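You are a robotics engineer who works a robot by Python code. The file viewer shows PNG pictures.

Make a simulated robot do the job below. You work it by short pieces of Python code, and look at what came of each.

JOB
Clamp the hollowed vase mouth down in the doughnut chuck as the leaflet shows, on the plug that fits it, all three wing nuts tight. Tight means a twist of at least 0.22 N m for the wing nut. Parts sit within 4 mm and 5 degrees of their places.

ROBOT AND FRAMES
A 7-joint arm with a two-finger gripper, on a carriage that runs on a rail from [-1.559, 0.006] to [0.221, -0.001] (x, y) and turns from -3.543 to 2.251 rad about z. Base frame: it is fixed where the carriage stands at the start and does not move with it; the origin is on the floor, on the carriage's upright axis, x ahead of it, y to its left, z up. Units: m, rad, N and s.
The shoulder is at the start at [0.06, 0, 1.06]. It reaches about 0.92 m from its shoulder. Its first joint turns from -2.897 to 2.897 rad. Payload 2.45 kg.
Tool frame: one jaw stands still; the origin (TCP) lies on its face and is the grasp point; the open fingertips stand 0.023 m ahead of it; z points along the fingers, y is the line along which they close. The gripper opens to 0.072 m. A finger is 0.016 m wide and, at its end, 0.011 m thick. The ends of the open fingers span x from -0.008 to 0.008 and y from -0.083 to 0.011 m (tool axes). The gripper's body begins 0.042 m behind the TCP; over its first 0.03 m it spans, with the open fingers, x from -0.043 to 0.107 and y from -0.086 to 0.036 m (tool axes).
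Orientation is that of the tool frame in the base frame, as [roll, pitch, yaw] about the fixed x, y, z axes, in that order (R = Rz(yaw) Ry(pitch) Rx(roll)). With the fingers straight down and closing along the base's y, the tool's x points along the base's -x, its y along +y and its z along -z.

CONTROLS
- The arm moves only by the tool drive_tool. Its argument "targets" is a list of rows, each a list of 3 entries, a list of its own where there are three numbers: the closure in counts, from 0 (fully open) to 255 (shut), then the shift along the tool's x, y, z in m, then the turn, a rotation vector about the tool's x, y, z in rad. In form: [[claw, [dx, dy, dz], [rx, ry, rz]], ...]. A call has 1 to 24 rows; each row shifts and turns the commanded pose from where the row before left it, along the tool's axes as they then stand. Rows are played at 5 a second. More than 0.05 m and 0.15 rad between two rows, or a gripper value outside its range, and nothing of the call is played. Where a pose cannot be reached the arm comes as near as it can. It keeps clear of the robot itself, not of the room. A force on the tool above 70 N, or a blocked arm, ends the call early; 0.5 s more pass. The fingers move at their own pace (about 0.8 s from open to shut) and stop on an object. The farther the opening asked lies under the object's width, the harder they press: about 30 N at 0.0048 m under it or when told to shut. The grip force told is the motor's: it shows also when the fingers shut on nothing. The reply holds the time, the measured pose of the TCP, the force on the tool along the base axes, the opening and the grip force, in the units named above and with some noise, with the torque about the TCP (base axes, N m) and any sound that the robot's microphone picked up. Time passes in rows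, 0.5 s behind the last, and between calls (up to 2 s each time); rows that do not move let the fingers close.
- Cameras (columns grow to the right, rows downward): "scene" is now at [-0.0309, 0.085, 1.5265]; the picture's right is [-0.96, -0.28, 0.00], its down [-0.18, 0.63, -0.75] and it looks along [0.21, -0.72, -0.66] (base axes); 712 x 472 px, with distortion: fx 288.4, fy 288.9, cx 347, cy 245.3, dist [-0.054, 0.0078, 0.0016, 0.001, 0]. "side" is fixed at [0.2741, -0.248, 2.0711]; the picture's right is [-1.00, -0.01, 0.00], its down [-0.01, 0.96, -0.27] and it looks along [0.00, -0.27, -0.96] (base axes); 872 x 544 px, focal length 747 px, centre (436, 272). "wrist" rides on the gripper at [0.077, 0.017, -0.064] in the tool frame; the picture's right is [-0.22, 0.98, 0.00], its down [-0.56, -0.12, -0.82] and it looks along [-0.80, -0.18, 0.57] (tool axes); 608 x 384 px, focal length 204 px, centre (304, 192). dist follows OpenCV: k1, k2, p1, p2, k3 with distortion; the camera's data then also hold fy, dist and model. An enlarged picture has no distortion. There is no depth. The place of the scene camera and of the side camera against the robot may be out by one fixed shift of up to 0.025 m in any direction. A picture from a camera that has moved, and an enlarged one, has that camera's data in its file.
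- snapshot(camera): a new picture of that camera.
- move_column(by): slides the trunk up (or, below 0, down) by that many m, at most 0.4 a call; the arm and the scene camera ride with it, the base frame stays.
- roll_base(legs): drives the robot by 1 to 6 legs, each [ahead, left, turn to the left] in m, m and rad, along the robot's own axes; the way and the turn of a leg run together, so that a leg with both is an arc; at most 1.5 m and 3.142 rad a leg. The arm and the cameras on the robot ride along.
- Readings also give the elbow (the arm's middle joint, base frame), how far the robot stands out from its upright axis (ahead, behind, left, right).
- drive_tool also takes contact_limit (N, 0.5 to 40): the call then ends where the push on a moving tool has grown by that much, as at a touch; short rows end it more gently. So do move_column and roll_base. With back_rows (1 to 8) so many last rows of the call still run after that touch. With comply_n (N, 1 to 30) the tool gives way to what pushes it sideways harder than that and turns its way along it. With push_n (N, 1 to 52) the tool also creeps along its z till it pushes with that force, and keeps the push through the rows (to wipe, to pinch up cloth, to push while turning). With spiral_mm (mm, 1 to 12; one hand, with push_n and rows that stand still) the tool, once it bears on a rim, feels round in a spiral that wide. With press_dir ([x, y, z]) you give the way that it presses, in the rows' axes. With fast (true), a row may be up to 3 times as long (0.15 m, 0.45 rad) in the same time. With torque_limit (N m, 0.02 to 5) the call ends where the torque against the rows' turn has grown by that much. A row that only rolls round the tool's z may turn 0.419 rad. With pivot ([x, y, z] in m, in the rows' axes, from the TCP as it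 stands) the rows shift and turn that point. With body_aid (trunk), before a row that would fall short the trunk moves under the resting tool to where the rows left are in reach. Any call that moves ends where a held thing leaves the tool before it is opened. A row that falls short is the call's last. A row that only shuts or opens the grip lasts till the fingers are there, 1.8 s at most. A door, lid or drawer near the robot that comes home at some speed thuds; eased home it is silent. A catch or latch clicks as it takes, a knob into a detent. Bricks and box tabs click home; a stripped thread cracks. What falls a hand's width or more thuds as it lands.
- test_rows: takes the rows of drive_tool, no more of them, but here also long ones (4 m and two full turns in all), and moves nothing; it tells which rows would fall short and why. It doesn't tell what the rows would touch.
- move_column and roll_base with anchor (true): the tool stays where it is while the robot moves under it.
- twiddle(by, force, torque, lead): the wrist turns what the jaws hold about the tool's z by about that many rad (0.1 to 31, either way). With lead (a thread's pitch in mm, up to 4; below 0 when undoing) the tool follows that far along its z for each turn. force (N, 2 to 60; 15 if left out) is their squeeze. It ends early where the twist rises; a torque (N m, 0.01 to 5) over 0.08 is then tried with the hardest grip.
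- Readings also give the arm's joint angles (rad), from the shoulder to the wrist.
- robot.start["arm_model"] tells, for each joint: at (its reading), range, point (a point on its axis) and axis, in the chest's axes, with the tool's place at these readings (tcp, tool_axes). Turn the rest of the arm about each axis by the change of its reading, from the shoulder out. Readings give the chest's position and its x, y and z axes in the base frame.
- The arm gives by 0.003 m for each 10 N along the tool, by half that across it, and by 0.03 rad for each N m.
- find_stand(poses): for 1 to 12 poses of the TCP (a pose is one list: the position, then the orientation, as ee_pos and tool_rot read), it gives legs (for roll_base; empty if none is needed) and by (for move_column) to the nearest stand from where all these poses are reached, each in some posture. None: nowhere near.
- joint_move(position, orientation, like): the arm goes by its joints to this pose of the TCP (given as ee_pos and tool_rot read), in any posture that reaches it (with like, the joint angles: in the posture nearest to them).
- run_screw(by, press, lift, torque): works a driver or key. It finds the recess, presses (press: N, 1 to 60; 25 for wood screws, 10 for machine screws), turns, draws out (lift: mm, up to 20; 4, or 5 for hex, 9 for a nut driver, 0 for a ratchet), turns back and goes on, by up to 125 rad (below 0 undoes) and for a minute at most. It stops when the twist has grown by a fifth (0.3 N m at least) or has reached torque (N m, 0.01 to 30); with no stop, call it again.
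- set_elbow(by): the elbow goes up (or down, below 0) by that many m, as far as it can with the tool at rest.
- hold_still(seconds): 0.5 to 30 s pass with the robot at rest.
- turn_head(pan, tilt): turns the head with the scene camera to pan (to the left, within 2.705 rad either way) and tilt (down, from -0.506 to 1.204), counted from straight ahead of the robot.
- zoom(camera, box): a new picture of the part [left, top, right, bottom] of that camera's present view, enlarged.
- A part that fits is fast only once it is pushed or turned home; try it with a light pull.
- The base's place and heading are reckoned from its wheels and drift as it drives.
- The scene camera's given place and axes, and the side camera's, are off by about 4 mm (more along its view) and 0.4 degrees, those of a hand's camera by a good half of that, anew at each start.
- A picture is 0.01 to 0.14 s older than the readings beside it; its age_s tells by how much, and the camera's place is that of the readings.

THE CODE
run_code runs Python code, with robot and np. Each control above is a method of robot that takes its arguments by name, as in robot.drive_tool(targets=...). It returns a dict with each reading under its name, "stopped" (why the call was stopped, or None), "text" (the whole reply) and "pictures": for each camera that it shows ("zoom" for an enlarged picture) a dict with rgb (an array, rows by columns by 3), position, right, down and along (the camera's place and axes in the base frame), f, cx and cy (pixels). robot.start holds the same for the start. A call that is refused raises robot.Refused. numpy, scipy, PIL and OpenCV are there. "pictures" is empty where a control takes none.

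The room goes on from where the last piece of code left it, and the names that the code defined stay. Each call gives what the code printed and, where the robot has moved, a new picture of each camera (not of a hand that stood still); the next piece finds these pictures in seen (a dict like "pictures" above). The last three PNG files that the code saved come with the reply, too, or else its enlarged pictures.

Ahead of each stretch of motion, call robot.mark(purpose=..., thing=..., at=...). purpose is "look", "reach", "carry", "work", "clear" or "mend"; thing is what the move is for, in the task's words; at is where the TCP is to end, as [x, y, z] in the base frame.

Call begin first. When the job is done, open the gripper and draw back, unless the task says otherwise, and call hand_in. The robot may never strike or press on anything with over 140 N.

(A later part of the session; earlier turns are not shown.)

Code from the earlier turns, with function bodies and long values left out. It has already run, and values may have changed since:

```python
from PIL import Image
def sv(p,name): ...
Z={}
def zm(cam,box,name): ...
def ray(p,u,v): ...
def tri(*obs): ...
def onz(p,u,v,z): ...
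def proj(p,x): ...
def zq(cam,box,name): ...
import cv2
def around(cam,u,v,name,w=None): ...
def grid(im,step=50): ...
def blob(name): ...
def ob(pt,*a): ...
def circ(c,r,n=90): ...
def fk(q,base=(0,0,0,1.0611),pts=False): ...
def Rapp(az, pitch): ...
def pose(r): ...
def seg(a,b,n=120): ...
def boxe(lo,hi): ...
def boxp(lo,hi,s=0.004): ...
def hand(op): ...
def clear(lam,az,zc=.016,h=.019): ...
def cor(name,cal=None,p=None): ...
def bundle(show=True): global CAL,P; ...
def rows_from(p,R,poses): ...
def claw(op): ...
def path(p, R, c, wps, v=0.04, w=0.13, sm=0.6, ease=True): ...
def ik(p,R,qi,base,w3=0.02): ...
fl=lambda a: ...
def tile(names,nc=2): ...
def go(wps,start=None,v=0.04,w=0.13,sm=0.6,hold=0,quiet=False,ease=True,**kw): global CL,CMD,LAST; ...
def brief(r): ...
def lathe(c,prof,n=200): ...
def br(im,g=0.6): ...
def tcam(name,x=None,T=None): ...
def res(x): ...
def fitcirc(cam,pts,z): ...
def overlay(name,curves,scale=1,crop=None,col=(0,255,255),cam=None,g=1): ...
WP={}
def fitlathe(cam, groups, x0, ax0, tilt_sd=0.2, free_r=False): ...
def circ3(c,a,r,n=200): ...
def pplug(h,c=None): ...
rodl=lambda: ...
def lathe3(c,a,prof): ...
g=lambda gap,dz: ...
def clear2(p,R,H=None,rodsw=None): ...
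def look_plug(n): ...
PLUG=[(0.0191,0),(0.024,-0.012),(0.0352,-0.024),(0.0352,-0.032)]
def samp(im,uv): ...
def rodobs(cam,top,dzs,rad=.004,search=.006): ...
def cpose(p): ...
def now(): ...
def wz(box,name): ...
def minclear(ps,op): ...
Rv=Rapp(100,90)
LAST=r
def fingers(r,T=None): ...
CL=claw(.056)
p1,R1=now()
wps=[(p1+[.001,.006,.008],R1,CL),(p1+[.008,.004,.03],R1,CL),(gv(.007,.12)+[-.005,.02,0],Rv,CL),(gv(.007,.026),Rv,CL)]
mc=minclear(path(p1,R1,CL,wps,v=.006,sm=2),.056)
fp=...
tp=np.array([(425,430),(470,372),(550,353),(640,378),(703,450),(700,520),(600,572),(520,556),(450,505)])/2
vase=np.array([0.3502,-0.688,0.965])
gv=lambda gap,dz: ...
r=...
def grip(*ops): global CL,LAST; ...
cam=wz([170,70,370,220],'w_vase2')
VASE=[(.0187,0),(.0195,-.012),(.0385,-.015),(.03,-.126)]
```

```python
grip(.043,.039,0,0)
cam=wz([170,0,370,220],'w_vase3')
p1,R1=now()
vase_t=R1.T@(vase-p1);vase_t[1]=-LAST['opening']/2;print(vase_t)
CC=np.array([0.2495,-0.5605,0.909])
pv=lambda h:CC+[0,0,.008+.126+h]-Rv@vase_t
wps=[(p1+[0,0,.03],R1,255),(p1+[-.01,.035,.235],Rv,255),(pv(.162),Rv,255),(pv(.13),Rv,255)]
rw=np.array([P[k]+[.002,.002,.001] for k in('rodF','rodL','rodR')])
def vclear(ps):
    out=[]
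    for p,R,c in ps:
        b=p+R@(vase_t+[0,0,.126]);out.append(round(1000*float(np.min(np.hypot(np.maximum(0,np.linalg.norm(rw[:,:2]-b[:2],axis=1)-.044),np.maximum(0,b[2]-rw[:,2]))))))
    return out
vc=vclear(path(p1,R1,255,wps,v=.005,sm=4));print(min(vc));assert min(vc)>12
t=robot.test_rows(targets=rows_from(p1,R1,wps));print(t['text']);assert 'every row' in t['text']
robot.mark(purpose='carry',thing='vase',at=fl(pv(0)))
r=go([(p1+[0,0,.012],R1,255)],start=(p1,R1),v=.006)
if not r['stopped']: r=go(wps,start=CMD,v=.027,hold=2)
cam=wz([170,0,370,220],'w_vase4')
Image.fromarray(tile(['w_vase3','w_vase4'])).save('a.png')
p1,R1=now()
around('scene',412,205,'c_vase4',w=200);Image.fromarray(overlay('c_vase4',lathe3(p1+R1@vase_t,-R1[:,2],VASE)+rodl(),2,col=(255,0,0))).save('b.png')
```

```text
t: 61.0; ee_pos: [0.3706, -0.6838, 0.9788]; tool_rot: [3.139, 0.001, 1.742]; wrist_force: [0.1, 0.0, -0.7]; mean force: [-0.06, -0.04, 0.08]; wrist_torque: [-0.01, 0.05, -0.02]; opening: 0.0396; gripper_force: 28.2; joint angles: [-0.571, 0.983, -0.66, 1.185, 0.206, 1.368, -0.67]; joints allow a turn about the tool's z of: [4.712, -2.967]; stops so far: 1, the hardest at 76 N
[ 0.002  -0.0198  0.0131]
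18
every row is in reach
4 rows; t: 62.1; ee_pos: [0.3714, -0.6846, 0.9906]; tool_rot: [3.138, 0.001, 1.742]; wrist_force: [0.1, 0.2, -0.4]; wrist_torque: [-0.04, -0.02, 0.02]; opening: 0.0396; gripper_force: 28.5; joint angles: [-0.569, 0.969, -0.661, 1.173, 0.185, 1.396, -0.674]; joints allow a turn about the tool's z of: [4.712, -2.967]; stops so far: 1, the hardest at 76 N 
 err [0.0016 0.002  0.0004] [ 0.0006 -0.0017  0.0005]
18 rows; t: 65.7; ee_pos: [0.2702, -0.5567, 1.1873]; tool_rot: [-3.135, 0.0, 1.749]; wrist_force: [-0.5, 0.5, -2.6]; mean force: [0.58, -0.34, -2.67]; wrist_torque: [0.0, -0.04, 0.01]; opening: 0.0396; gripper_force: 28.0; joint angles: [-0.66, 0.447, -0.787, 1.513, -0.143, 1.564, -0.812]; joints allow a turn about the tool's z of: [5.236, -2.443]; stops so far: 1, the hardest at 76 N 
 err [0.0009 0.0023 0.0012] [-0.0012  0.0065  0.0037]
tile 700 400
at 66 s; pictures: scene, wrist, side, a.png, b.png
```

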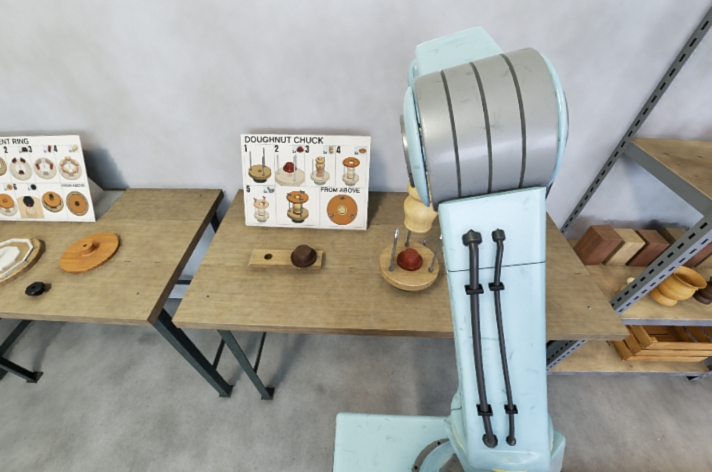

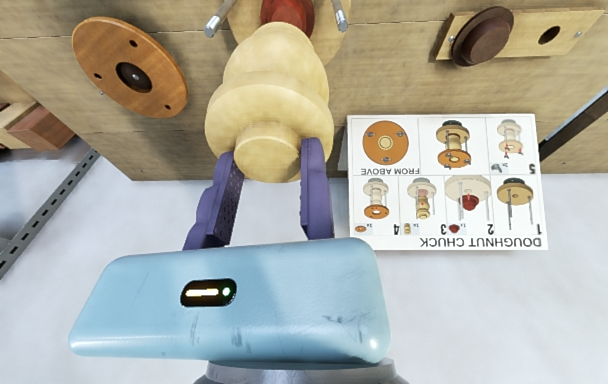

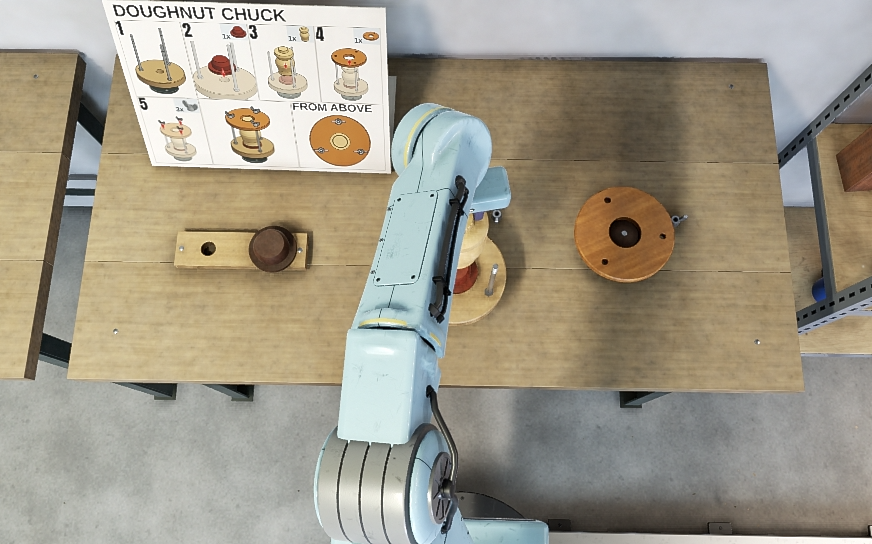

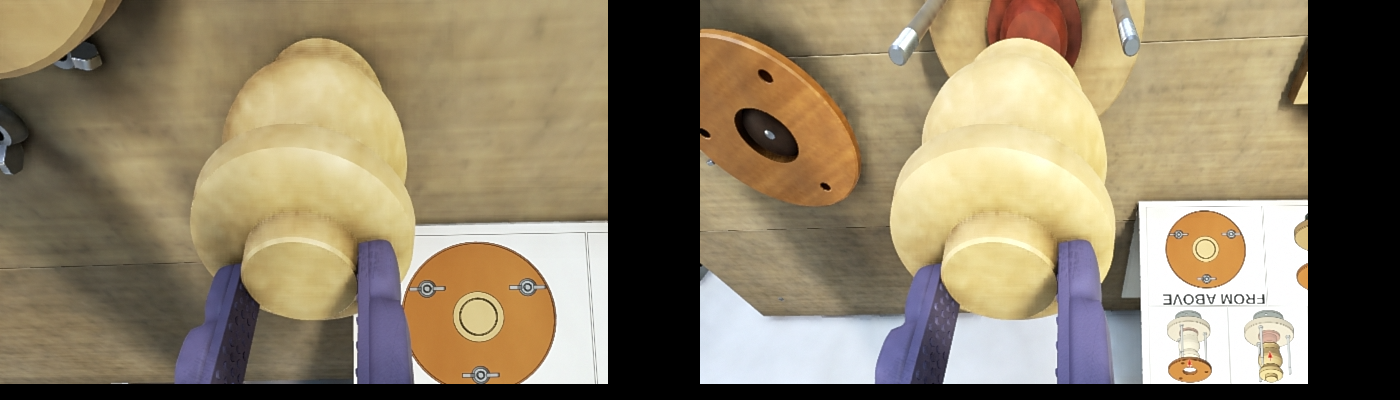

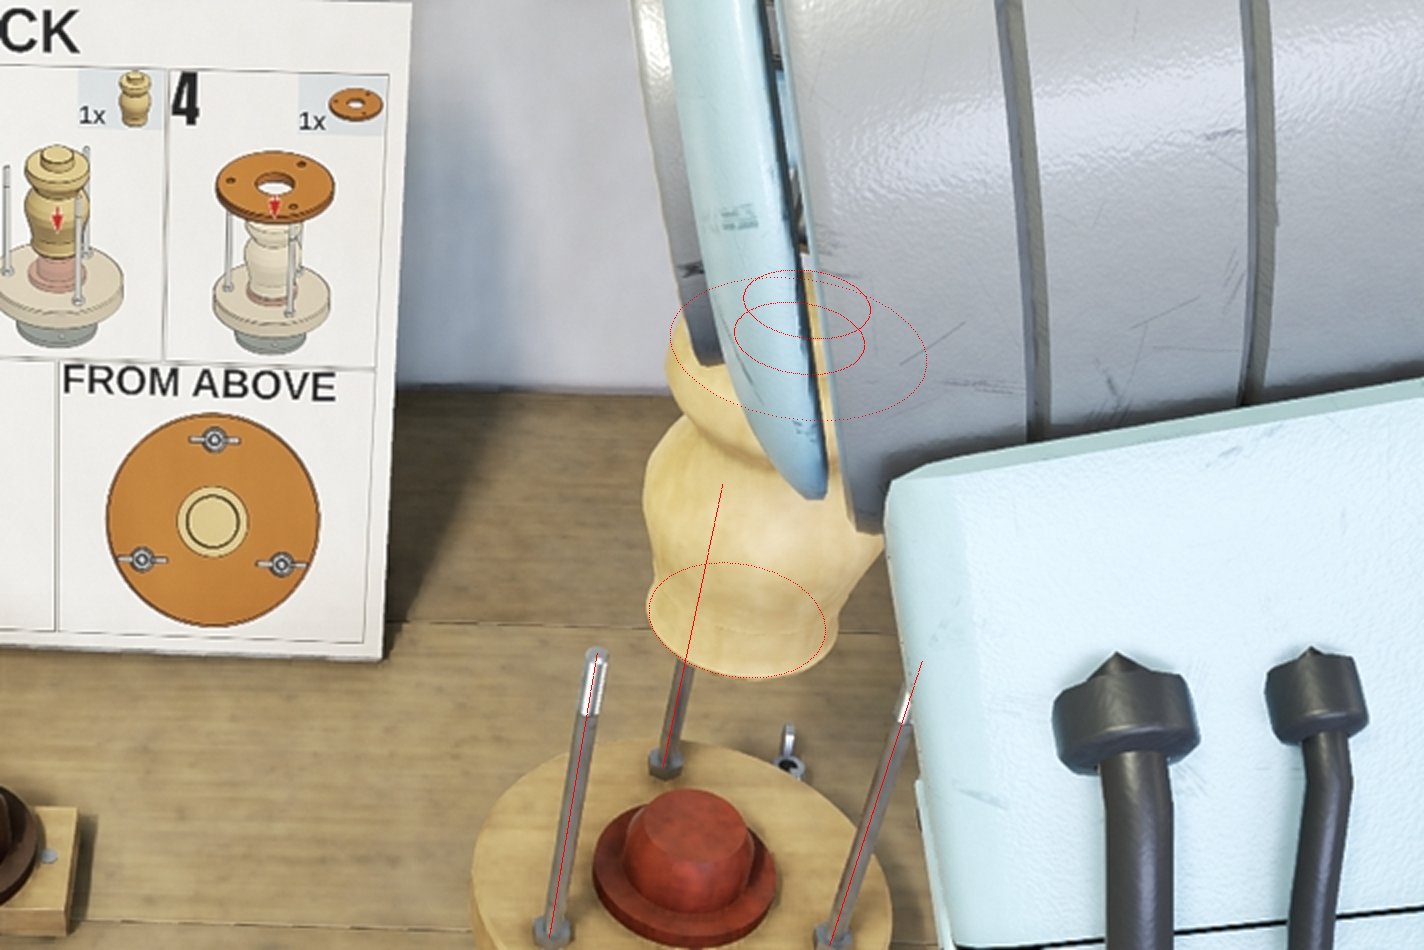

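```python
wz([60,5,200,125],'w_ring4')
r=go([(pv(.034),Rv,255)],start=now(),v=.025,hold=1)
p1,R1=now();print(p1,pv(.034))
VASE=[(.019,0),(.02,-.012),(.039,-.015),(.0322,-.126)]
cur=lathe3(p1+R1@vase_t,-R1[:,2],VASE)+rodl()+lathe(P['hole']+[-.0002,-.0006,.032],PLUG[2:])
around('scene',412,250,'c_vase5',w=90);Image.fromarray(overlay('c_vase5',cur,2,col=(0,0,255))).save('b.png')
cam=wz([150,0,400,200],'w_vase5');Image.fromarray(overlay('w_vase5',cur,2,cam=cam,col=(0,0,255))).save('a.png')
print(p1+R1@(vase_t+[0,0,.126]))
```

```text
6 rows; t: 67.2; ee_pos: [0.2698, -0.5556, 1.0904]; tool_rot: [3.136, -0.001, 1.741]; wrist_force: [0.1, 1.4, -2.2]; wrist_torque: [-0.02, -0.03, 0.0]; opening: 0.0396; gripper_force: 28.4; joint angles: [-0.648, 0.529, -0.761, 1.709, 0.065, 1.26, -0.78]; joints allow a turn about the tool's z of: [5.411, -3.142]; stops so far: 1, the hardest at 76 N 
 err [0.0005 0.0034 0.0003] [ 0.0019 -0.0053 -0.0043]
[ 0.2696 -0.5582  1.091 ] [ 0.2693 -0.559   1.0901]
[ 0.2505 -0.5594  0.9518]
at 67 s; pictures: scene, wrist, side, b.png, a.png
```

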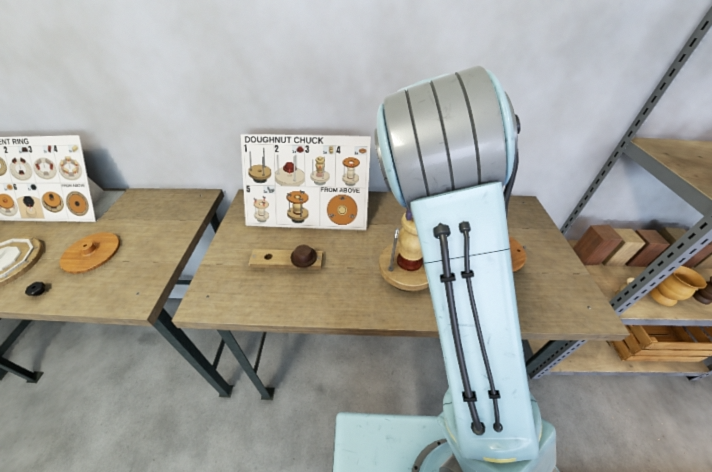

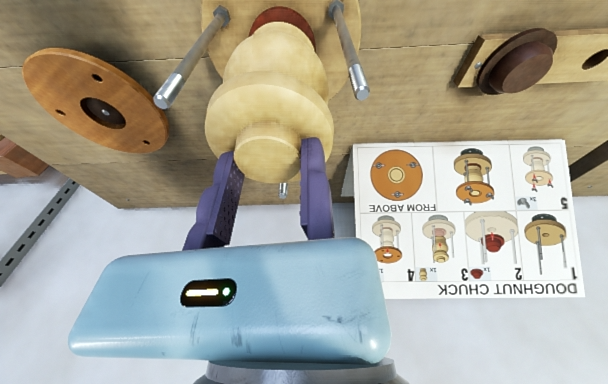

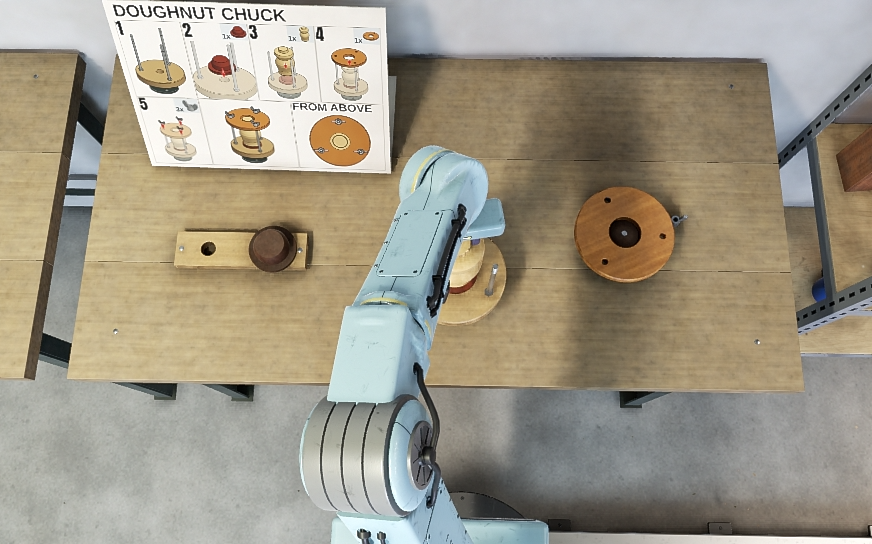

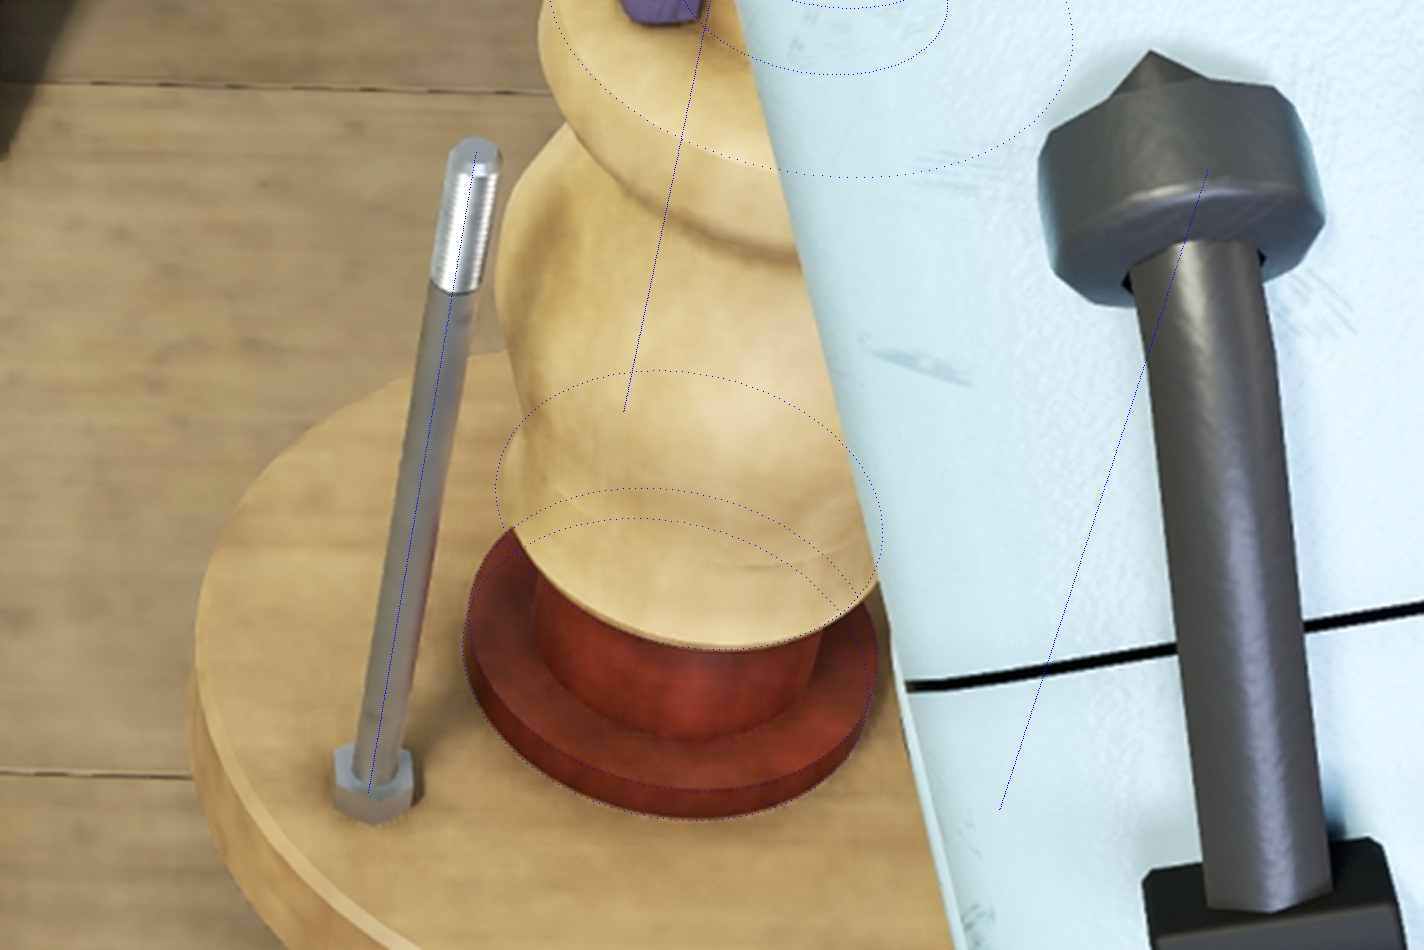

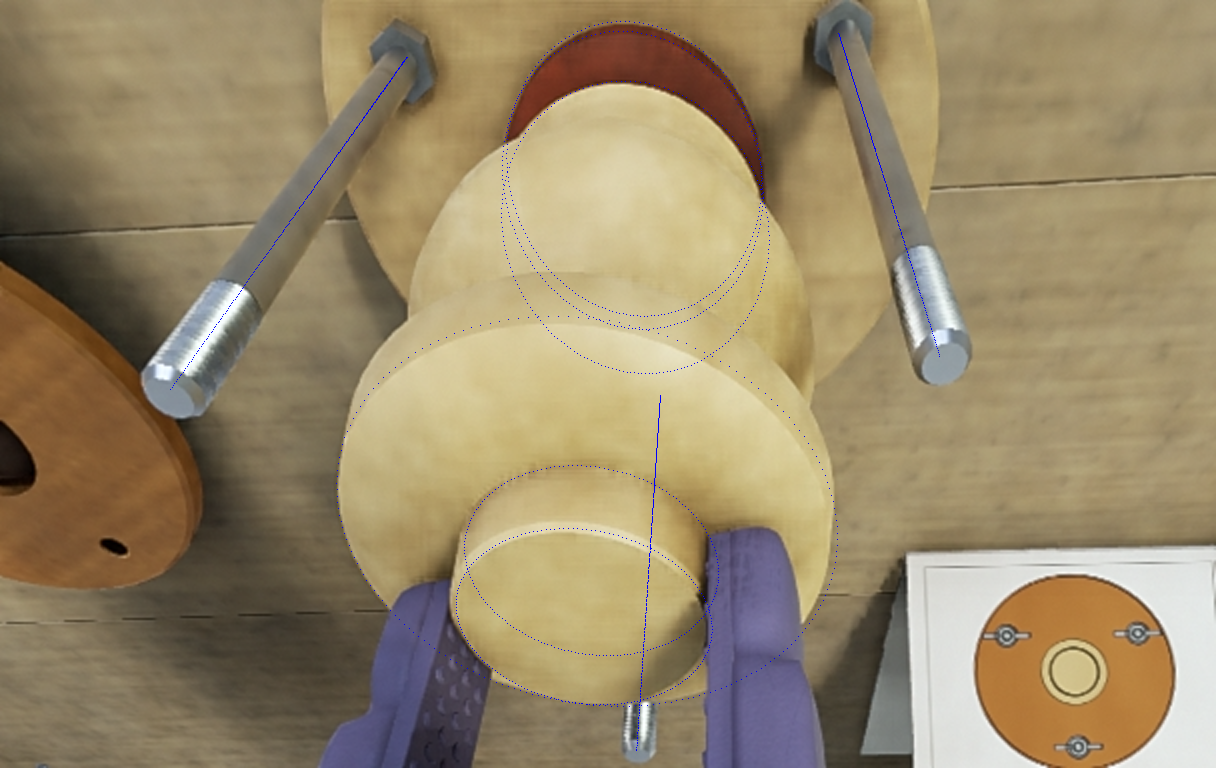

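```python
t1=p1+[-.0024,-.0028,-.010]
r=go([(t1,Rv,255),(t1+[0,0,-.029],Rv,255)],start=(p1,R1),v=.0035,contact_limit=6)
p1,R1=now();print(p1,p1+R1@(vase_t+[0,0,.126]))
cur=lathe3(p1+R1@vase_t,-R1[:,2],VASE)+rodl()+lathe(P['hole']+[-.0002,-.0006,.032],PLUG[2:])
around('scene',412,250,'c_vase6',w=90);Image.fromarray(overlay('c_vase6',cur,2,col=(0,0,255))).save('b.png')
```

```text
13 rows; t: 70.4; ee_pos: [0.2667, -0.5576, 1.0567]; tool_rot: [3.141, 0.0, 1.749]; wrist_force: [-0.3, 0.2, -1.7]; wrist_torque: [-0.04, -0.1, 0.02]; opening: 0.0396; gripper_force: 28.5; joint angles: [-0.621, 0.576, -0.728, 1.745, 0.127, 1.166, -0.787]; joints allow a turn about the tool's z of: [5.411, -3.142]; stops so far: 1, the hardest at 76 N; stopped in row 13: the force on the tool changed by as much as was asked; the commanded pose now lies on the row's line, as far along as the tool got 
 err [-0.0005  0.0034  0.0047] [ 0.0001 -0.0006  0.0037]
[ 0.2678 -0.5609  1.057 ] [ 0.2479 -0.5622  0.9178]
at 70 s; pictures: scene, wrist, side, b.png
```

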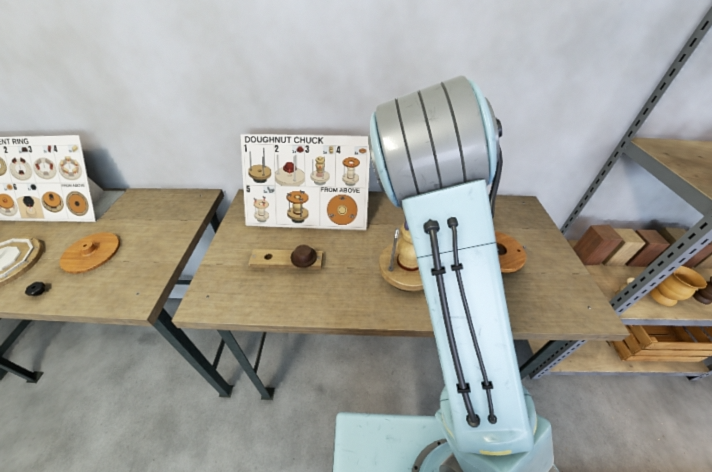

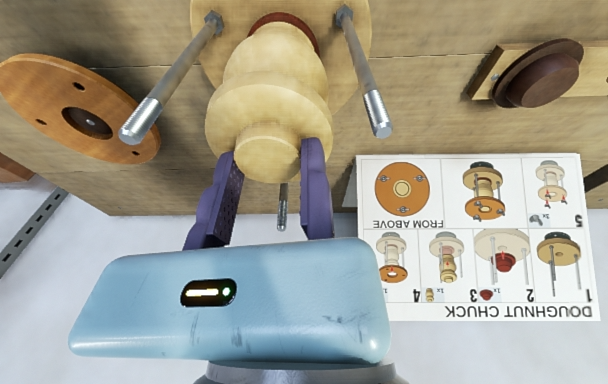

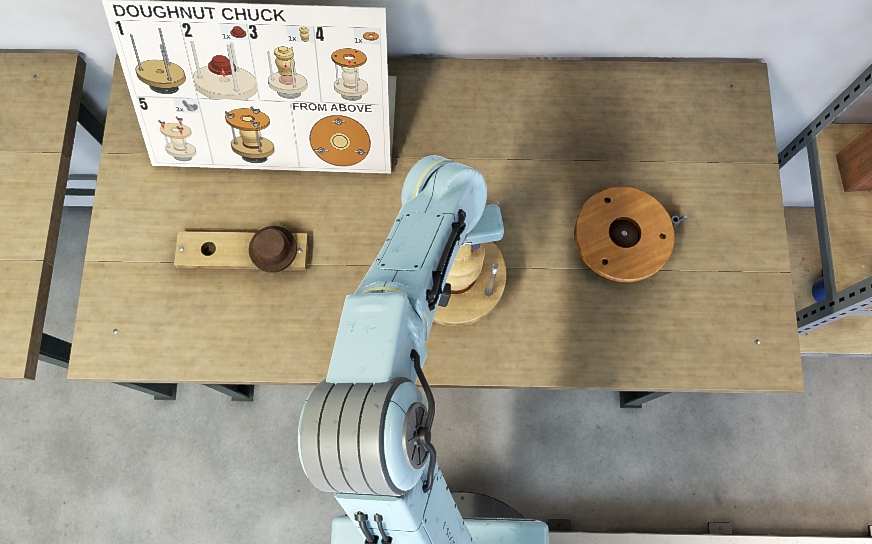

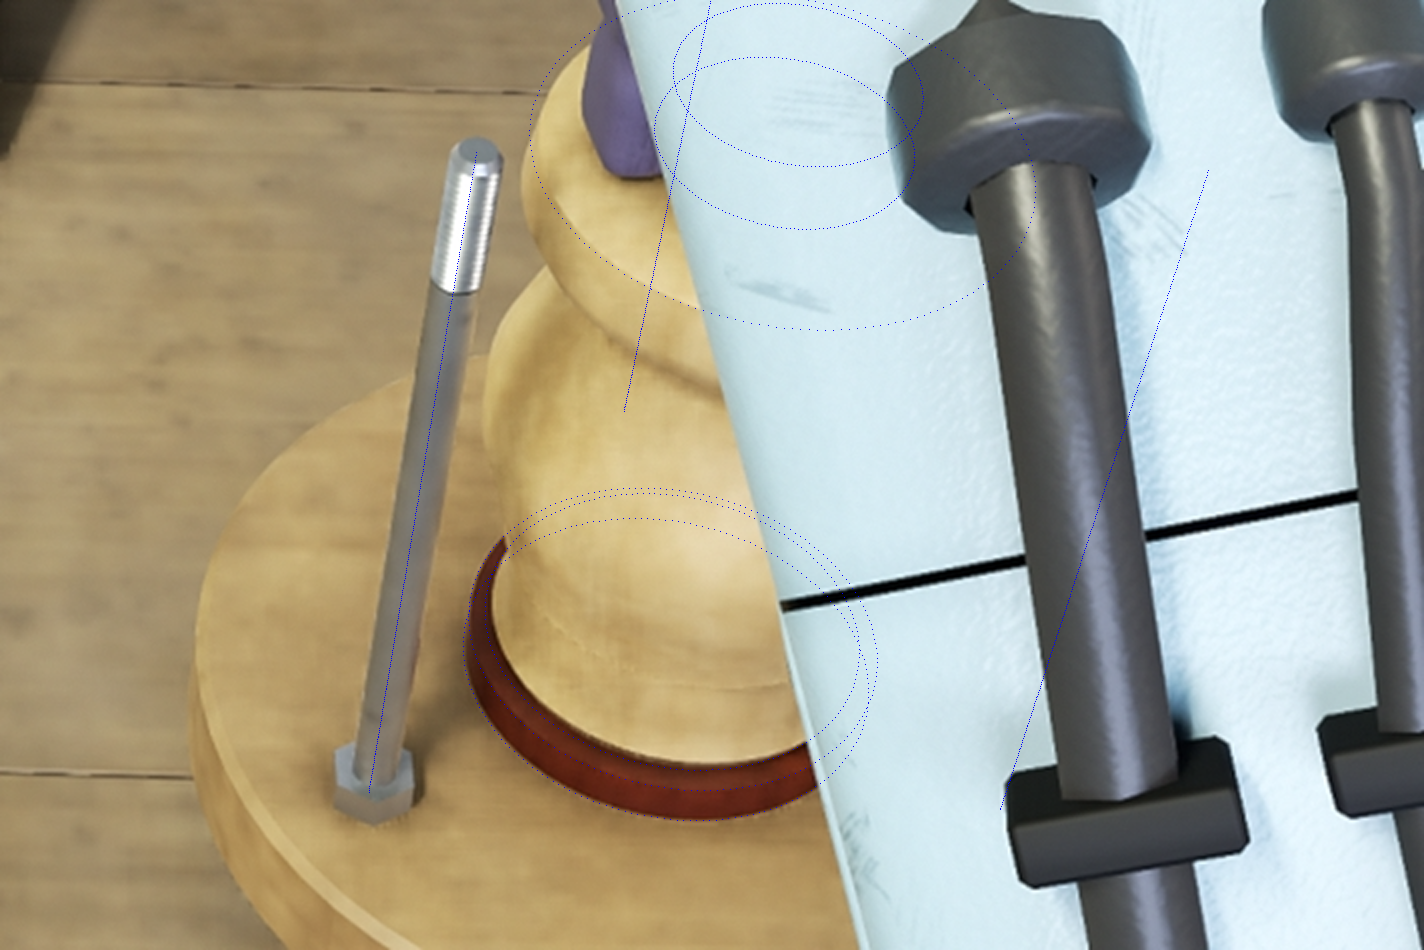

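```python
around('side',497,213,'s_n1');around('side',678,219,'s_n2')
cam=wz([45,85,155,155],'w_ring5')
def crop(name,u,v,h,s,g=.7):
    im=cv2.copyMakeBorder(Z[name]['rgb'],h,h,h,h,cv2.BORDER_CONSTANT)[v:v+2*h,u:u+2*h];return cv2.resize(br(im,g),None,fx=s,fy=s,interpolation=cv2.INTER_CUBIC)
Image.fromarray(tile([crop('s_n1',436,272,100,2),crop('s_n2',436,272,100,2),crop('w_vase3',70,50,50,4),crop('w_chuck',236,127,40,5),crop('w_ring',155,100,50,4),crop('c_ring',505,268,40,5)],3)).save('a.png')
RC=(P['h1']+P['h2']+P['h3'])/3
Image.fromarray(overlay('w_ring5',lathe(RC,[(.027,0),(.027,-.012),(.024,-.005)]),2,cam=cam,g=.5)).save('b.png')
Image.fromarray(overlay('c_ring',lathe(RC,[(.027,0),(.027,-.012),(.024,-.005)]),6,(RC,900,600),g=.5)).save('c.png')
print(onz(cor('w_chuck'),236,127,.8506))
```

```text
tile 400 400
[ 0.225  -0.6429  0.8506]
at 70 s; pictures: a.png, b.png, c.png
```

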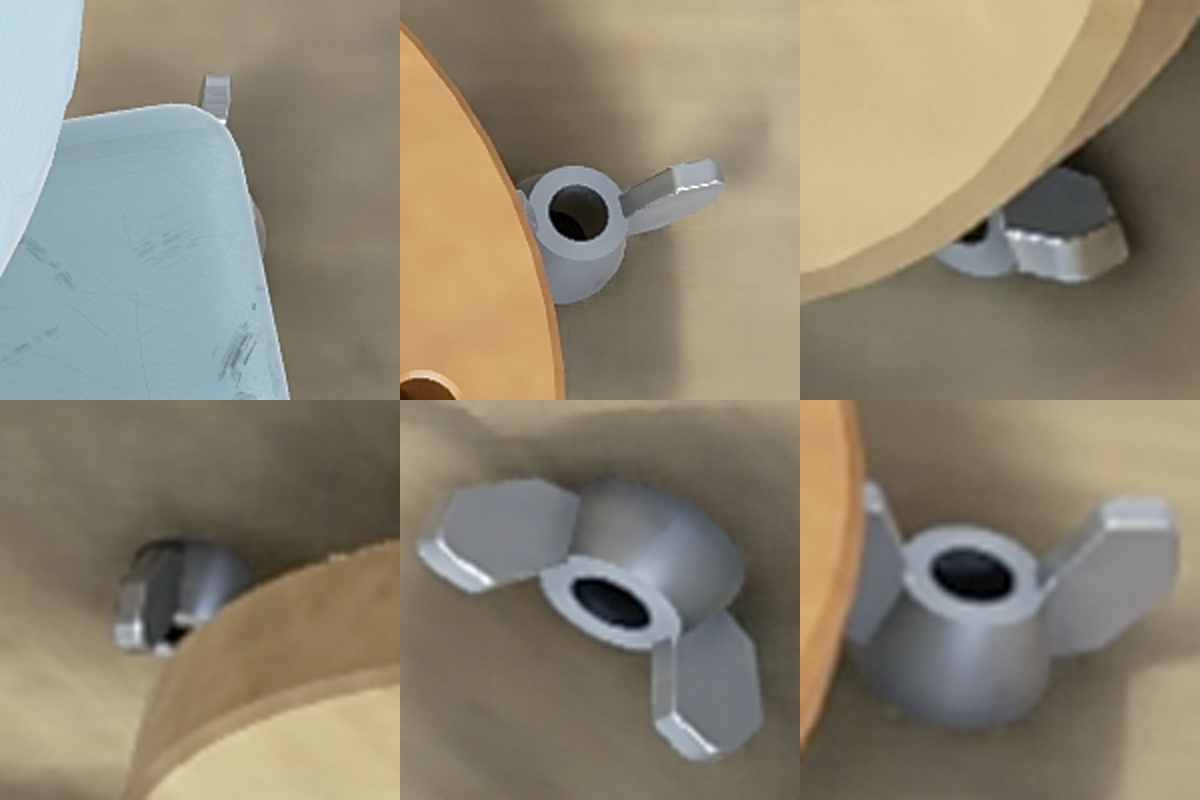

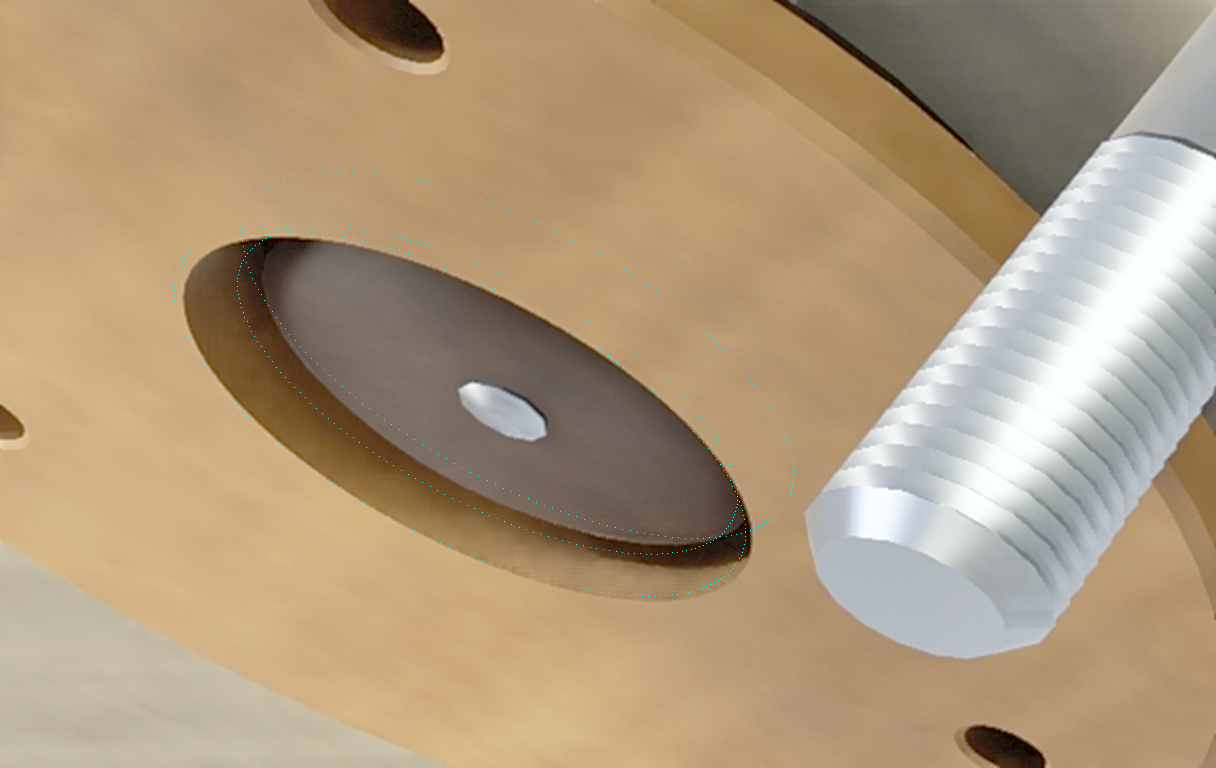

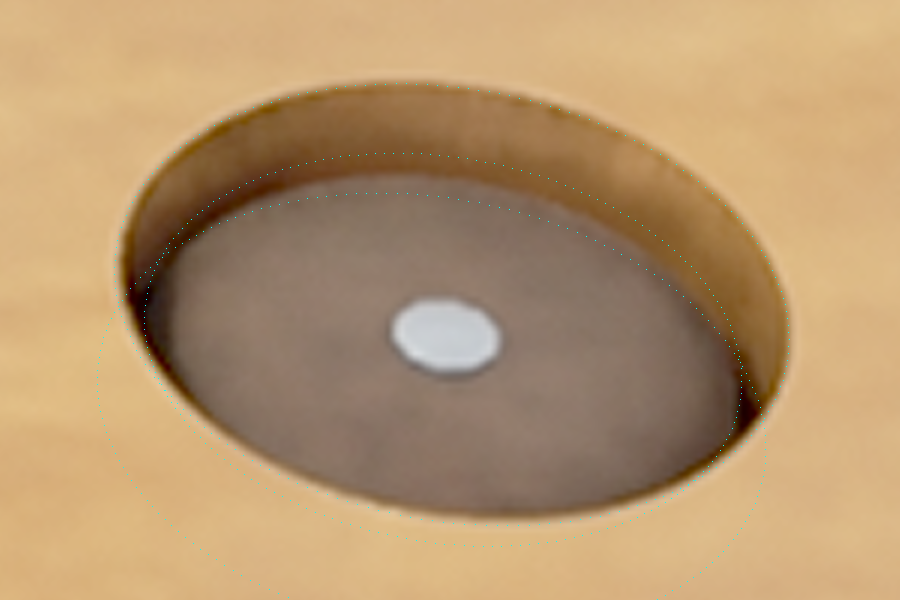

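```python
wt,e=tri((cor('s_n2'),484.5,260.5),(cor('c_ring'),533,251),(cor('w_ring'),118.75,91.25));print(wt-P['nut2'],e)
wt2,e=tri((cor('s_n2'),496,257),(cor('c_ring'),539.5,253),(cor('w_ring'),110,86));print(wt2-P['nut2'],e)
cv3=tcam('w_vase3',T=WP['w_vase3'])
n3,e=tri((cv3,62,55.5),(cor('w_chuck'),232,134));print('nut3',n3,e,onz(cv3,62,55.5,.851),onz(cor('w_chuck'),232,134,.8506))
w3=onz(cv3,87.5,65,wt[2]);print(w3,w3-onz(cv3,62,55.5,.851),onz(cor('w_chuck'),221.5,134,wt[2]))
print('nut1 wings',onz(cor('s_seat'),871/1.6,87/1.6,wt[2]),onz(cor('s_seat'),864/1.6,190/1.6,wt[2]))
CC=np.array([0.2478,-0.5622,0.908]);TZ=0.8385
Image.fromarray(overlay('w_chuck',lathe(CC,[(.082,-.002),(.082,-.02),(.048,-.06),(.048,-.0695)]),2)).save('a.png')
```

```text
[-0.0142 -0.002   0.0098] [0.0002, 0.0001, 0.0001]
[-0.0176 -0.0032  0.0092] [0.0, 0.0007, 0.0007]
nut3 [ 0.2355 -0.6535  0.8496] [0.0009, 0.0009] [ 0.236 -0.654  0.851] [ 0.2337 -0.6513  0.8506]
[ 0.2512 -0.6553  0.8605] [ 0.0153 -0.0013  0.0095] [ 0.2176 -0.6482  0.8605]
nut1 wings [ 0.1737 -0.6981  0.8605] [ 0.1759 -0.6681  0.8605]
at 70 s; pictures: a.png
```

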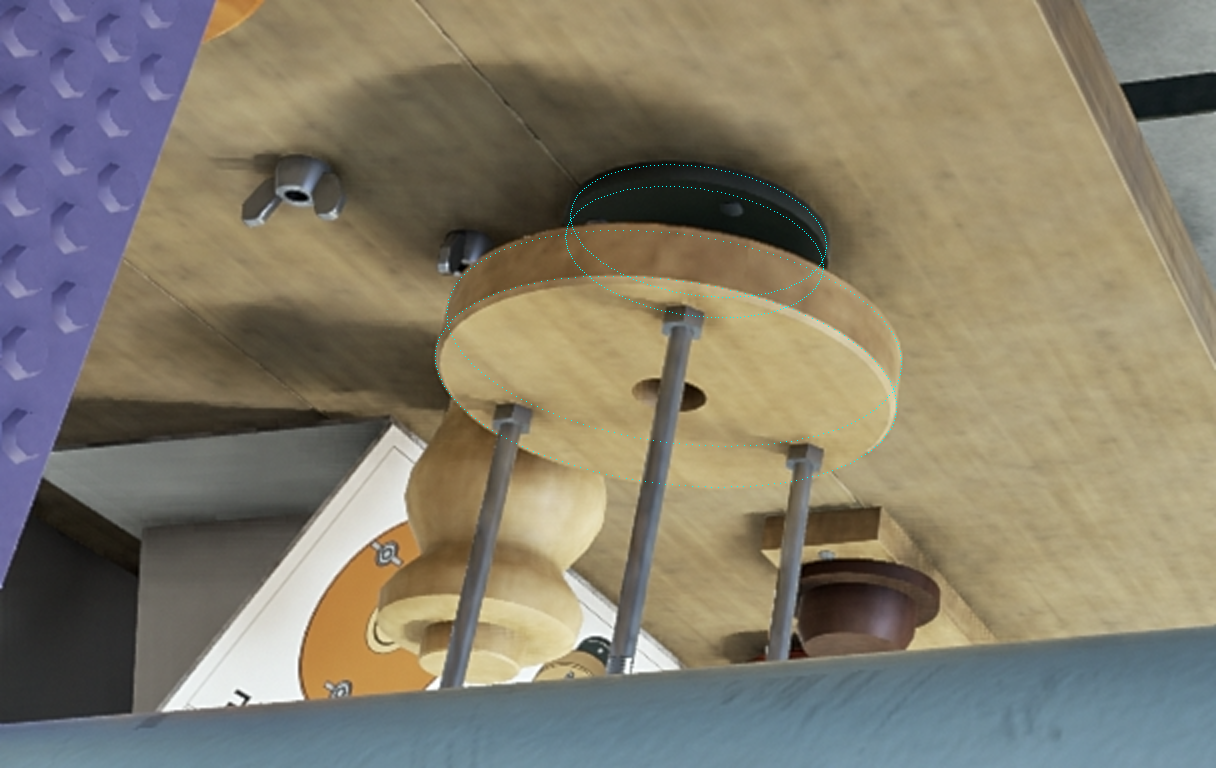

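```python
RODS=np.array([P[k]+[.0003,.0003,0] for k in('rodF','rodL','rodR')])
def cyl(w,c,r,z0,z1):
    dr=np.linalg.norm(w[:,:2]-np.array(c)[:2],axis=1)-r;dz=np.maximum(z0-w[:,2],w[:,2]-z1)
    return np.hypot(np.maximum(dr,0),np.maximum(dz,0))+np.minimum(np.maximum(dr,dz),0)
def world(w,ring=True,nuts=()):
    d=[cyl(w,CC,.0825,.884,.9085),cyl(w,CC,.049,.8,.885),cyl(w,CC,.04,.908,1.031),cyl(w,CC,.0205,1.03,1.0435)]+[cyl(w,r,.004,.908,1.0565) for r in RODS]+[cyl(w,r,.008,.908,.915) for r in RODS]
    if ring:d.append(cyl(w,CC,.083,1.029,1.0435))
    for i in nuts:d.append(cyl(w,RODS[i],.02,1.04,1.066))
    return np.min(d,0)
HC={}
def hpts(op):
    k=round(op,3)
    if k not in HC: HC[k]={n:v[::2] for n,v in hand(k).items()}
    return HC[k]
def hclear(p,R,op,ring=True,nuts=(),detail=False):
    d={n:round(1000*float(world(v@R.T+p,ring,nuts).min()),1) for n,v in hpts(op).items() if n!='link'}
    return d if detail else min(d.values())
def aclear(q,base,ring=True,nuts=()):
    p,R,pts=fk(q,base,True);W=pts[5]
    fa=world(np.linspace(W,pts[4],20),ring,nuts).min()-.052
    wr=world(W[None],ring,nuts)[0]-.06
    lk=(world(np.linspace(W,pts[6],8),ring,nuts)-np.linspace(.055,.038,8)).min()
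    return round(1000*float(min(fa,wr,lk)),1)
B=(0.2179,-0.001,-1.5844,1.0611)
N3=np.array([.2355,-.6535,TZ])
for az in (-98,-108,-120,-135,-150):
  for lam in (15,25,35,45):
    tips=az>-125;hw=.019 if tips else .008
    R=Rapp(az,90+lam);p=N3+[0,0,.017 if tips else .009]+R@[0,hw+.002,-.019]
    out=[]
    for q3 in (-.5,-.9):
        q,e=ik(p,R,[-.2,1,q3,1.1,.2,1.8,2.6 if az>-125 else -2.6],B,w3=.2);out.append((round(q[2],2),round(q[3],2),round(q[5],2),round(q[6],2),round(e,3),aclear(q,B,False),aclear(q,B,True)))
    low=(hpts(.05)['cam']@R.T+p)[:,2].min()-TZ
    print(az,lam,hclear(p,R,2*hw+.01),round(low,3),np.array(out).tolist())
```

```text
-98 15 8.5 0.065 [[-0.5, 1.24, 1.41, 2.55, 0.0, -7.9, -10.3], [-0.9, 1.24, 1.61, 2.27, 0.0, -20.7, -20.7]]
-98 25 14.8 0.045 [[-0.5, 1.03, 1.76, 2.45, 0.0, -8.4, -8.4], [-0.9, 1.03, 1.94, 2.2, 0.0, -23.9, -23.9]]
-98 35 18.4 0.025 [[-0.5, 0.78, 2.16, 2.29, 0.0, -21.5, -21.5], [-0.9, 0.78, 2.33, 2.05, 0.0, -40.0, -40.0]]
-98 45 20.5 0.001 [[-0.47, 0.41, 2.86, 1.85, 0.022, -32.6, -51.1], [-0.75, 0.48, 2.86, 1.76, 0.047, -39.4, -51.9]]
-108 15 4.9 0.065 [[-0.5, 1.27, 1.4, 2.68, 0.0, -6.0, -11.3], [-0.9, 1.27, 1.61, 2.4, 0.0, -20.6, -20.6]]
-108 25 11.7 0.045 [[-0.5, 1.07, 1.73, 2.58, 0.0, -4.0, -7.8], [-0.9, 1.07, 1.94, 2.32, 0.0, -23.7, -23.7]]
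-108 35 15.2 0.025 [[-0.5, 0.85, 2.11, 2.44, 0.0, -11.4, -16.9], [-0.9, 0.85, 2.31, 2.17, 0.0, -36.6, -36.6]]
-108 45 18.1 0.001 [[-0.5, 0.52, 2.69, 2.11, 0.0, -19.7, -43.6], [-0.83, 0.55, 2.86, 1.87, 0.013, -34.5, -51.1]]
-120 15 2.8 0.065 [[-0.5, 1.31, 1.37, 2.85, 0.0, -3.1, -13.1], [-0.9, 1.31, 1.6, 2.57, 0.0, -19.4, -20.5]]
-120 25 6.5 0.045 [[-0.5, 1.14, 1.68, 2.75, 0.0, 2.9, -7.4], [-0.9, 1.14, 1.91, 2.47, 0.0, -20.1, -20.1]]
-120 35 10.9 0.025 [[-0.5, 0.95, 2.03, 2.61, 0.0, 1.7, -13.1], [-0.9, 0.95, 2.26, 2.34, 0.0, -27.0, -29.5]]
-120 45 14.2 0.001 [[-0.5, 0.71, 2.45, 2.41, 0.0, -0.4, -30.8], [-0.9, 0.71, 2.73, 2.07, 0.0, -28.3, -48.8]]
-135 15 0.4 0.057 [[-0.22, 1.33, 1.22, -3.0, 0.011, -0.3, -18.4], [-0.24, 1.34, 1.22, -3.0, 0.026, -1.6, -18.9]]
-135 25 5.2 0.037 [[-0.03, 1.2, 1.43, -3.0, 0.019, 24.0, -5.1], [-0.04, 1.2, 1.43, -3.0, 0.035, 22.5, -5.7]]
-135 35 10.4 0.017 [[0.19, 1.06, 1.65, -3.0, 0.032, 41.9, 4.6], [0.17, 1.06, 1.65, -3.0, 0.049, 41.4, 3.7]]
-135 45 15.9 -0.007 [[0.44, 0.91, 1.89, -3.0, 0.058, 46.3, 13.4], [0.41, 0.92, 1.87, -3.0, 0.078, 45.3, 12.4]]
-150 15 -4.9 0.057 [[-0.5, 1.39, 1.26, -3.0, 0.0, -6.0, -25.5], [-0.52, 1.39, 1.27, -3.0, 0.015, -7.7, -25.8]]
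-150 25 0.4 0.037 [[-0.32, 1.3, 1.41, -3.0, 0.007, 19.5, -12.3], [-0.34, 1.3, 1.41, -3.0, 0.022, 18.0, -12.9]]
-150 35 5.3 0.017 [[-0.13, 1.19, 1.56, -3.0, 0.014, 36.6, -0.5], [-0.15, 1.19, 1.56, -3.0, 0.03, 36.1, -1.3]]
-150 45 10.2 -0.007 [[0.05, 1.08, 1.72, -3.0, 0.022, 42.4, 11.3], [0.04, 1.08, 1.72, -3.0, 0.038, 41.4, 10.3]]
at 70 s; pictures: none, as the robot has not moved
```

```python
N1=np.array([.1749,-.6838,TZ]);N2=np.array([-.1303,-.6765,TZ])
for bx,bz in ((.218,1.061),(.218,1.1),(.1,1.061),(.03,1.061),(-.03,1.061),(-.08,1.061),(0.0,1.1)):
  Bt=(bx,-.001,-1.5844,bz);print('base',bx,bz)
  for az,lam in ((-98,18),(-100,25),(-103,30)):
    R=Rapp(az,90+lam);p=N3+[0,0,.017]+R@[0,.019,-.019];out=[]
    for q3 in (.2,0,-.3,-.6):
        q,e=ik(p,R,[-.2,1,q3,1.1,.2,1.8,2.6],Bt,w3=.2);out.append((round(q[2],2),round(q[3],2),round(q[6],2),round(e,3),aclear(q,Bt,True)))
    print('  n3',az,lam,np.array(out).tolist())
  R=Rapp(-4,90);p=N1+[0,0,.013]+R@[0,.019,-.023]
  print('  n1',hclear(p,R,.046),[aclear(ik(p,R,[-.2,1,q3,1.1,.2,1.2,1.],Bt,w3=.2)[0],Bt,True) for q3 in (.2,0,-.3,-.6)])
```

```text
base 0.218 1.061
  n3 -98 18 [[0.2, 1.18, 2.95, 0.0, -2.3], [-0.0, 1.18, 2.84, 0.0, -3.2], [-0.3, 1.18, 2.66, 0.0, -5.8], [-0.6, 1.18, 2.46, 0.0, -10.6]]
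  n3 -100 25 [[0.2, 1.04, 2.87, 0.0, 0.5], [-0.0, 1.04, 2.77, 0.0, -0.9], [-0.3, 1.04, 2.6, 0.0, -4.6], [-0.6, 1.04, 2.42, 0.0, -12.0]]
  n3 -103 30 [[0.2, 0.94, 2.82, 0.0, -0.9], [-0.0, 0.94, 2.72, 0.0, -2.6], [-0.3, 0.94, 2.57, 0.0, -7.2], [-0.6, 0.94, 2.39, 0.0, -16.0]]
  n1 12.1 [10.7, 9.1, 5.8, 0.4]
base 0.218 1.1
  n3 -98 18 [[0.2, 1.16, 2.98, 0.0, 0.6], [-0.0, 1.16, 2.86, 0.0, -0.3], [-0.3, 1.16, 2.67, 0.0, -3.0], [-0.6, 1.16, 2.47, 0.0, -7.6]]
  n3 -100 25 [[0.2, 1.02, 2.89, 0.0, 4.2], [-0.0, 1.02, 2.79, 0.0, 2.9], [-0.3, 1.02, 2.62, 0.0, -0.9], [-0.6, 1.02, 2.44, 0.0, -7.8]]
  n3 -103 30 [[0.2, 0.91, 2.84, 0.0, 3.4], [-0.0, 0.91, 2.75, 0.0, 1.8], [-0.3, 0.91, 2.59, 0.0, -2.8], [-0.6, 0.91, 2.42, 0.0, -11.2]]
  n1 12.1 [13.1, 11.5, 8.1, 2.9]
base 0.1 1.061
  n3 -98 18 [[0.05, 1.12, 3.0, 0.008, -1.9], [-0.0, 1.12, 2.98, 0.0, -2.7], [-0.3, 1.12, 2.8, 0.0, -6.6], [-0.6, 1.12, 2.61, 0.0, -12.1]]
  n3 -100 25 [[0.19, 0.98, 3.0, 0.0, 3.2], [-0.0, 0.98, 2.91, 0.0, 0.4], [-0.3, 0.98, 2.74, 0.0, -5.2], [-0.6, 0.98, 2.57, 0.0, -12.5]]
  n3 -103 30 [[0.2, 0.89, 2.96, 0.0, 3.3], [-0.0, 0.89, 2.87, 0.0, -0.4], [-0.3, 0.89, 2.71, 0.0, -7.4], [-0.6, 0.89, 2.54, 0.0, -16.3]]
  n1 12.1 [14.0, 11.6, 7.2, 0.7]
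base 0.03 1.061
  n3 -98 18 [[-0.08, 1.01, 3.0, 0.014, -4.3], [-0.09, 1.02, 3.0, 0.004, -4.8], [-0.3, 1.02, 2.89, 0.0, -8.2], [-0.6, 1.02, 2.71, 0.0, -14.1]]
  n3 -100 25 [[0.08, 0.87, 3.0, 0.008, 0.2], [-0.0, 0.87, 2.97, 0.0, -1.3], [-0.3, 0.87, 2.82, 0.0, -7.8], [-0.6, 0.87, 2.66, 0.0, -16.0]]
  n3 -103 30 [[0.17, 0.76, 3.0, 0.003, 1.5], [-0.0, 0.77, 2.93, 0.0, -2.3], [-0.3, 0.77, 2.79, 0.0, -10.2], [-0.6, 0.77, 2.63, 0.0, -19.7]]
  n1 12.1 [15.0, 12.2, 7.2, 0.2]
base -0.03 1.061
  n3 -98 18 [[-0.18, 0.87, 3.0, 0.02, -8.1], [-0.19, 0.88, 3.0, 0.01, -8.5], [-0.3, 0.88, 2.95, 0.0, -10.7], [-0.6, 0.88, 2.8, 0.0, -17.2]]
  n3 -100 25 [[0.01, 0.69, 3.0, 0.016, -5.2], [-0.02, 0.7, 3.0, 0.001, -5.5], [-0.3, 0.7, 2.88, 0.0, -12.0], [-0.6, 0.7, 2.74, 0.0, -20.1]]
  n3 -103 30 [[0.15, 0.55, 3.0, 0.008, -4.4], [-0.0, 0.57, 2.96, 0.0, -7.6], [-0.3, 0.57, 2.85, 0.0, -16.0], [-0.6, 0.57, 2.72, 0.0, -25.5]]
  n1 12.1 [15.2, 12.3, 6.6, -0.6]
base -0.08 1.061
  n3 -98 18 [[-0.25, 0.67, 3.0, 0.031, -13.4], [-0.27, 0.69, 3.0, 0.018, -13.7], [-0.3, 0.7, 3.0, 0.0, -14.5], [-0.6, 0.7, 2.87, 0.0, -20.5]]
  n3 -100 25 [[0.17, 0.34, 3.0, 0.018, -14.2], [-0.0, 0.42, 3.0, 0.0, -14.0], [-0.3, 0.42, 2.91, 0.0, -20.4], [-0.6, 0.42, 2.82, 0.0, -27.5]]
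  n3 -103 30 [[0.2, 0.21, 2.95, 0.044, -12.0], [0.0, 0.21, 2.92, 0.044, -15.0], [-0.3, 0.21, 2.87, 0.044, -20.0], [-0.6, 0.21, 2.81, 0.044, -25.3]]
  n1 12.1 [14.8, 11.8, 5.9, -1.7]
base 0.0 1.1
  n3 -98 18 [[-0.15, 0.94, 3.0, 0.017, -3.8], [-0.16, 0.94, 3.0, 0.008, -4.3], [-0.3, 0.94, 2.93, 0.0, -6.8], [-0.6, 0.94, 2.76, 0.0, -12.8]]
  n3 -100 25 [[0.0, 0.76, 3.0, 0.014, 0.4], [-0.02, 0.77, 3.0, 0.001, 0.1], [-0.3, 0.78, 2.87, 0.0, -6.2], [-0.6, 0.78, 2.72, 0.0, -14.4]]
  n3 -103 30 [[0.11, 0.64, 3.0, 0.009, 1.1], [-0.0, 0.65, 2.97, 0.0, -1.0], [-0.3, 0.65, 2.84, 0.0, -8.9], [-0.6, 0.65, 2.71, 0.0, -18.2]]
  n1 12.1 [17.0, 14.2, 9.2, 2.0]
at 70 s; pictures: none, as the robot has not moved
```

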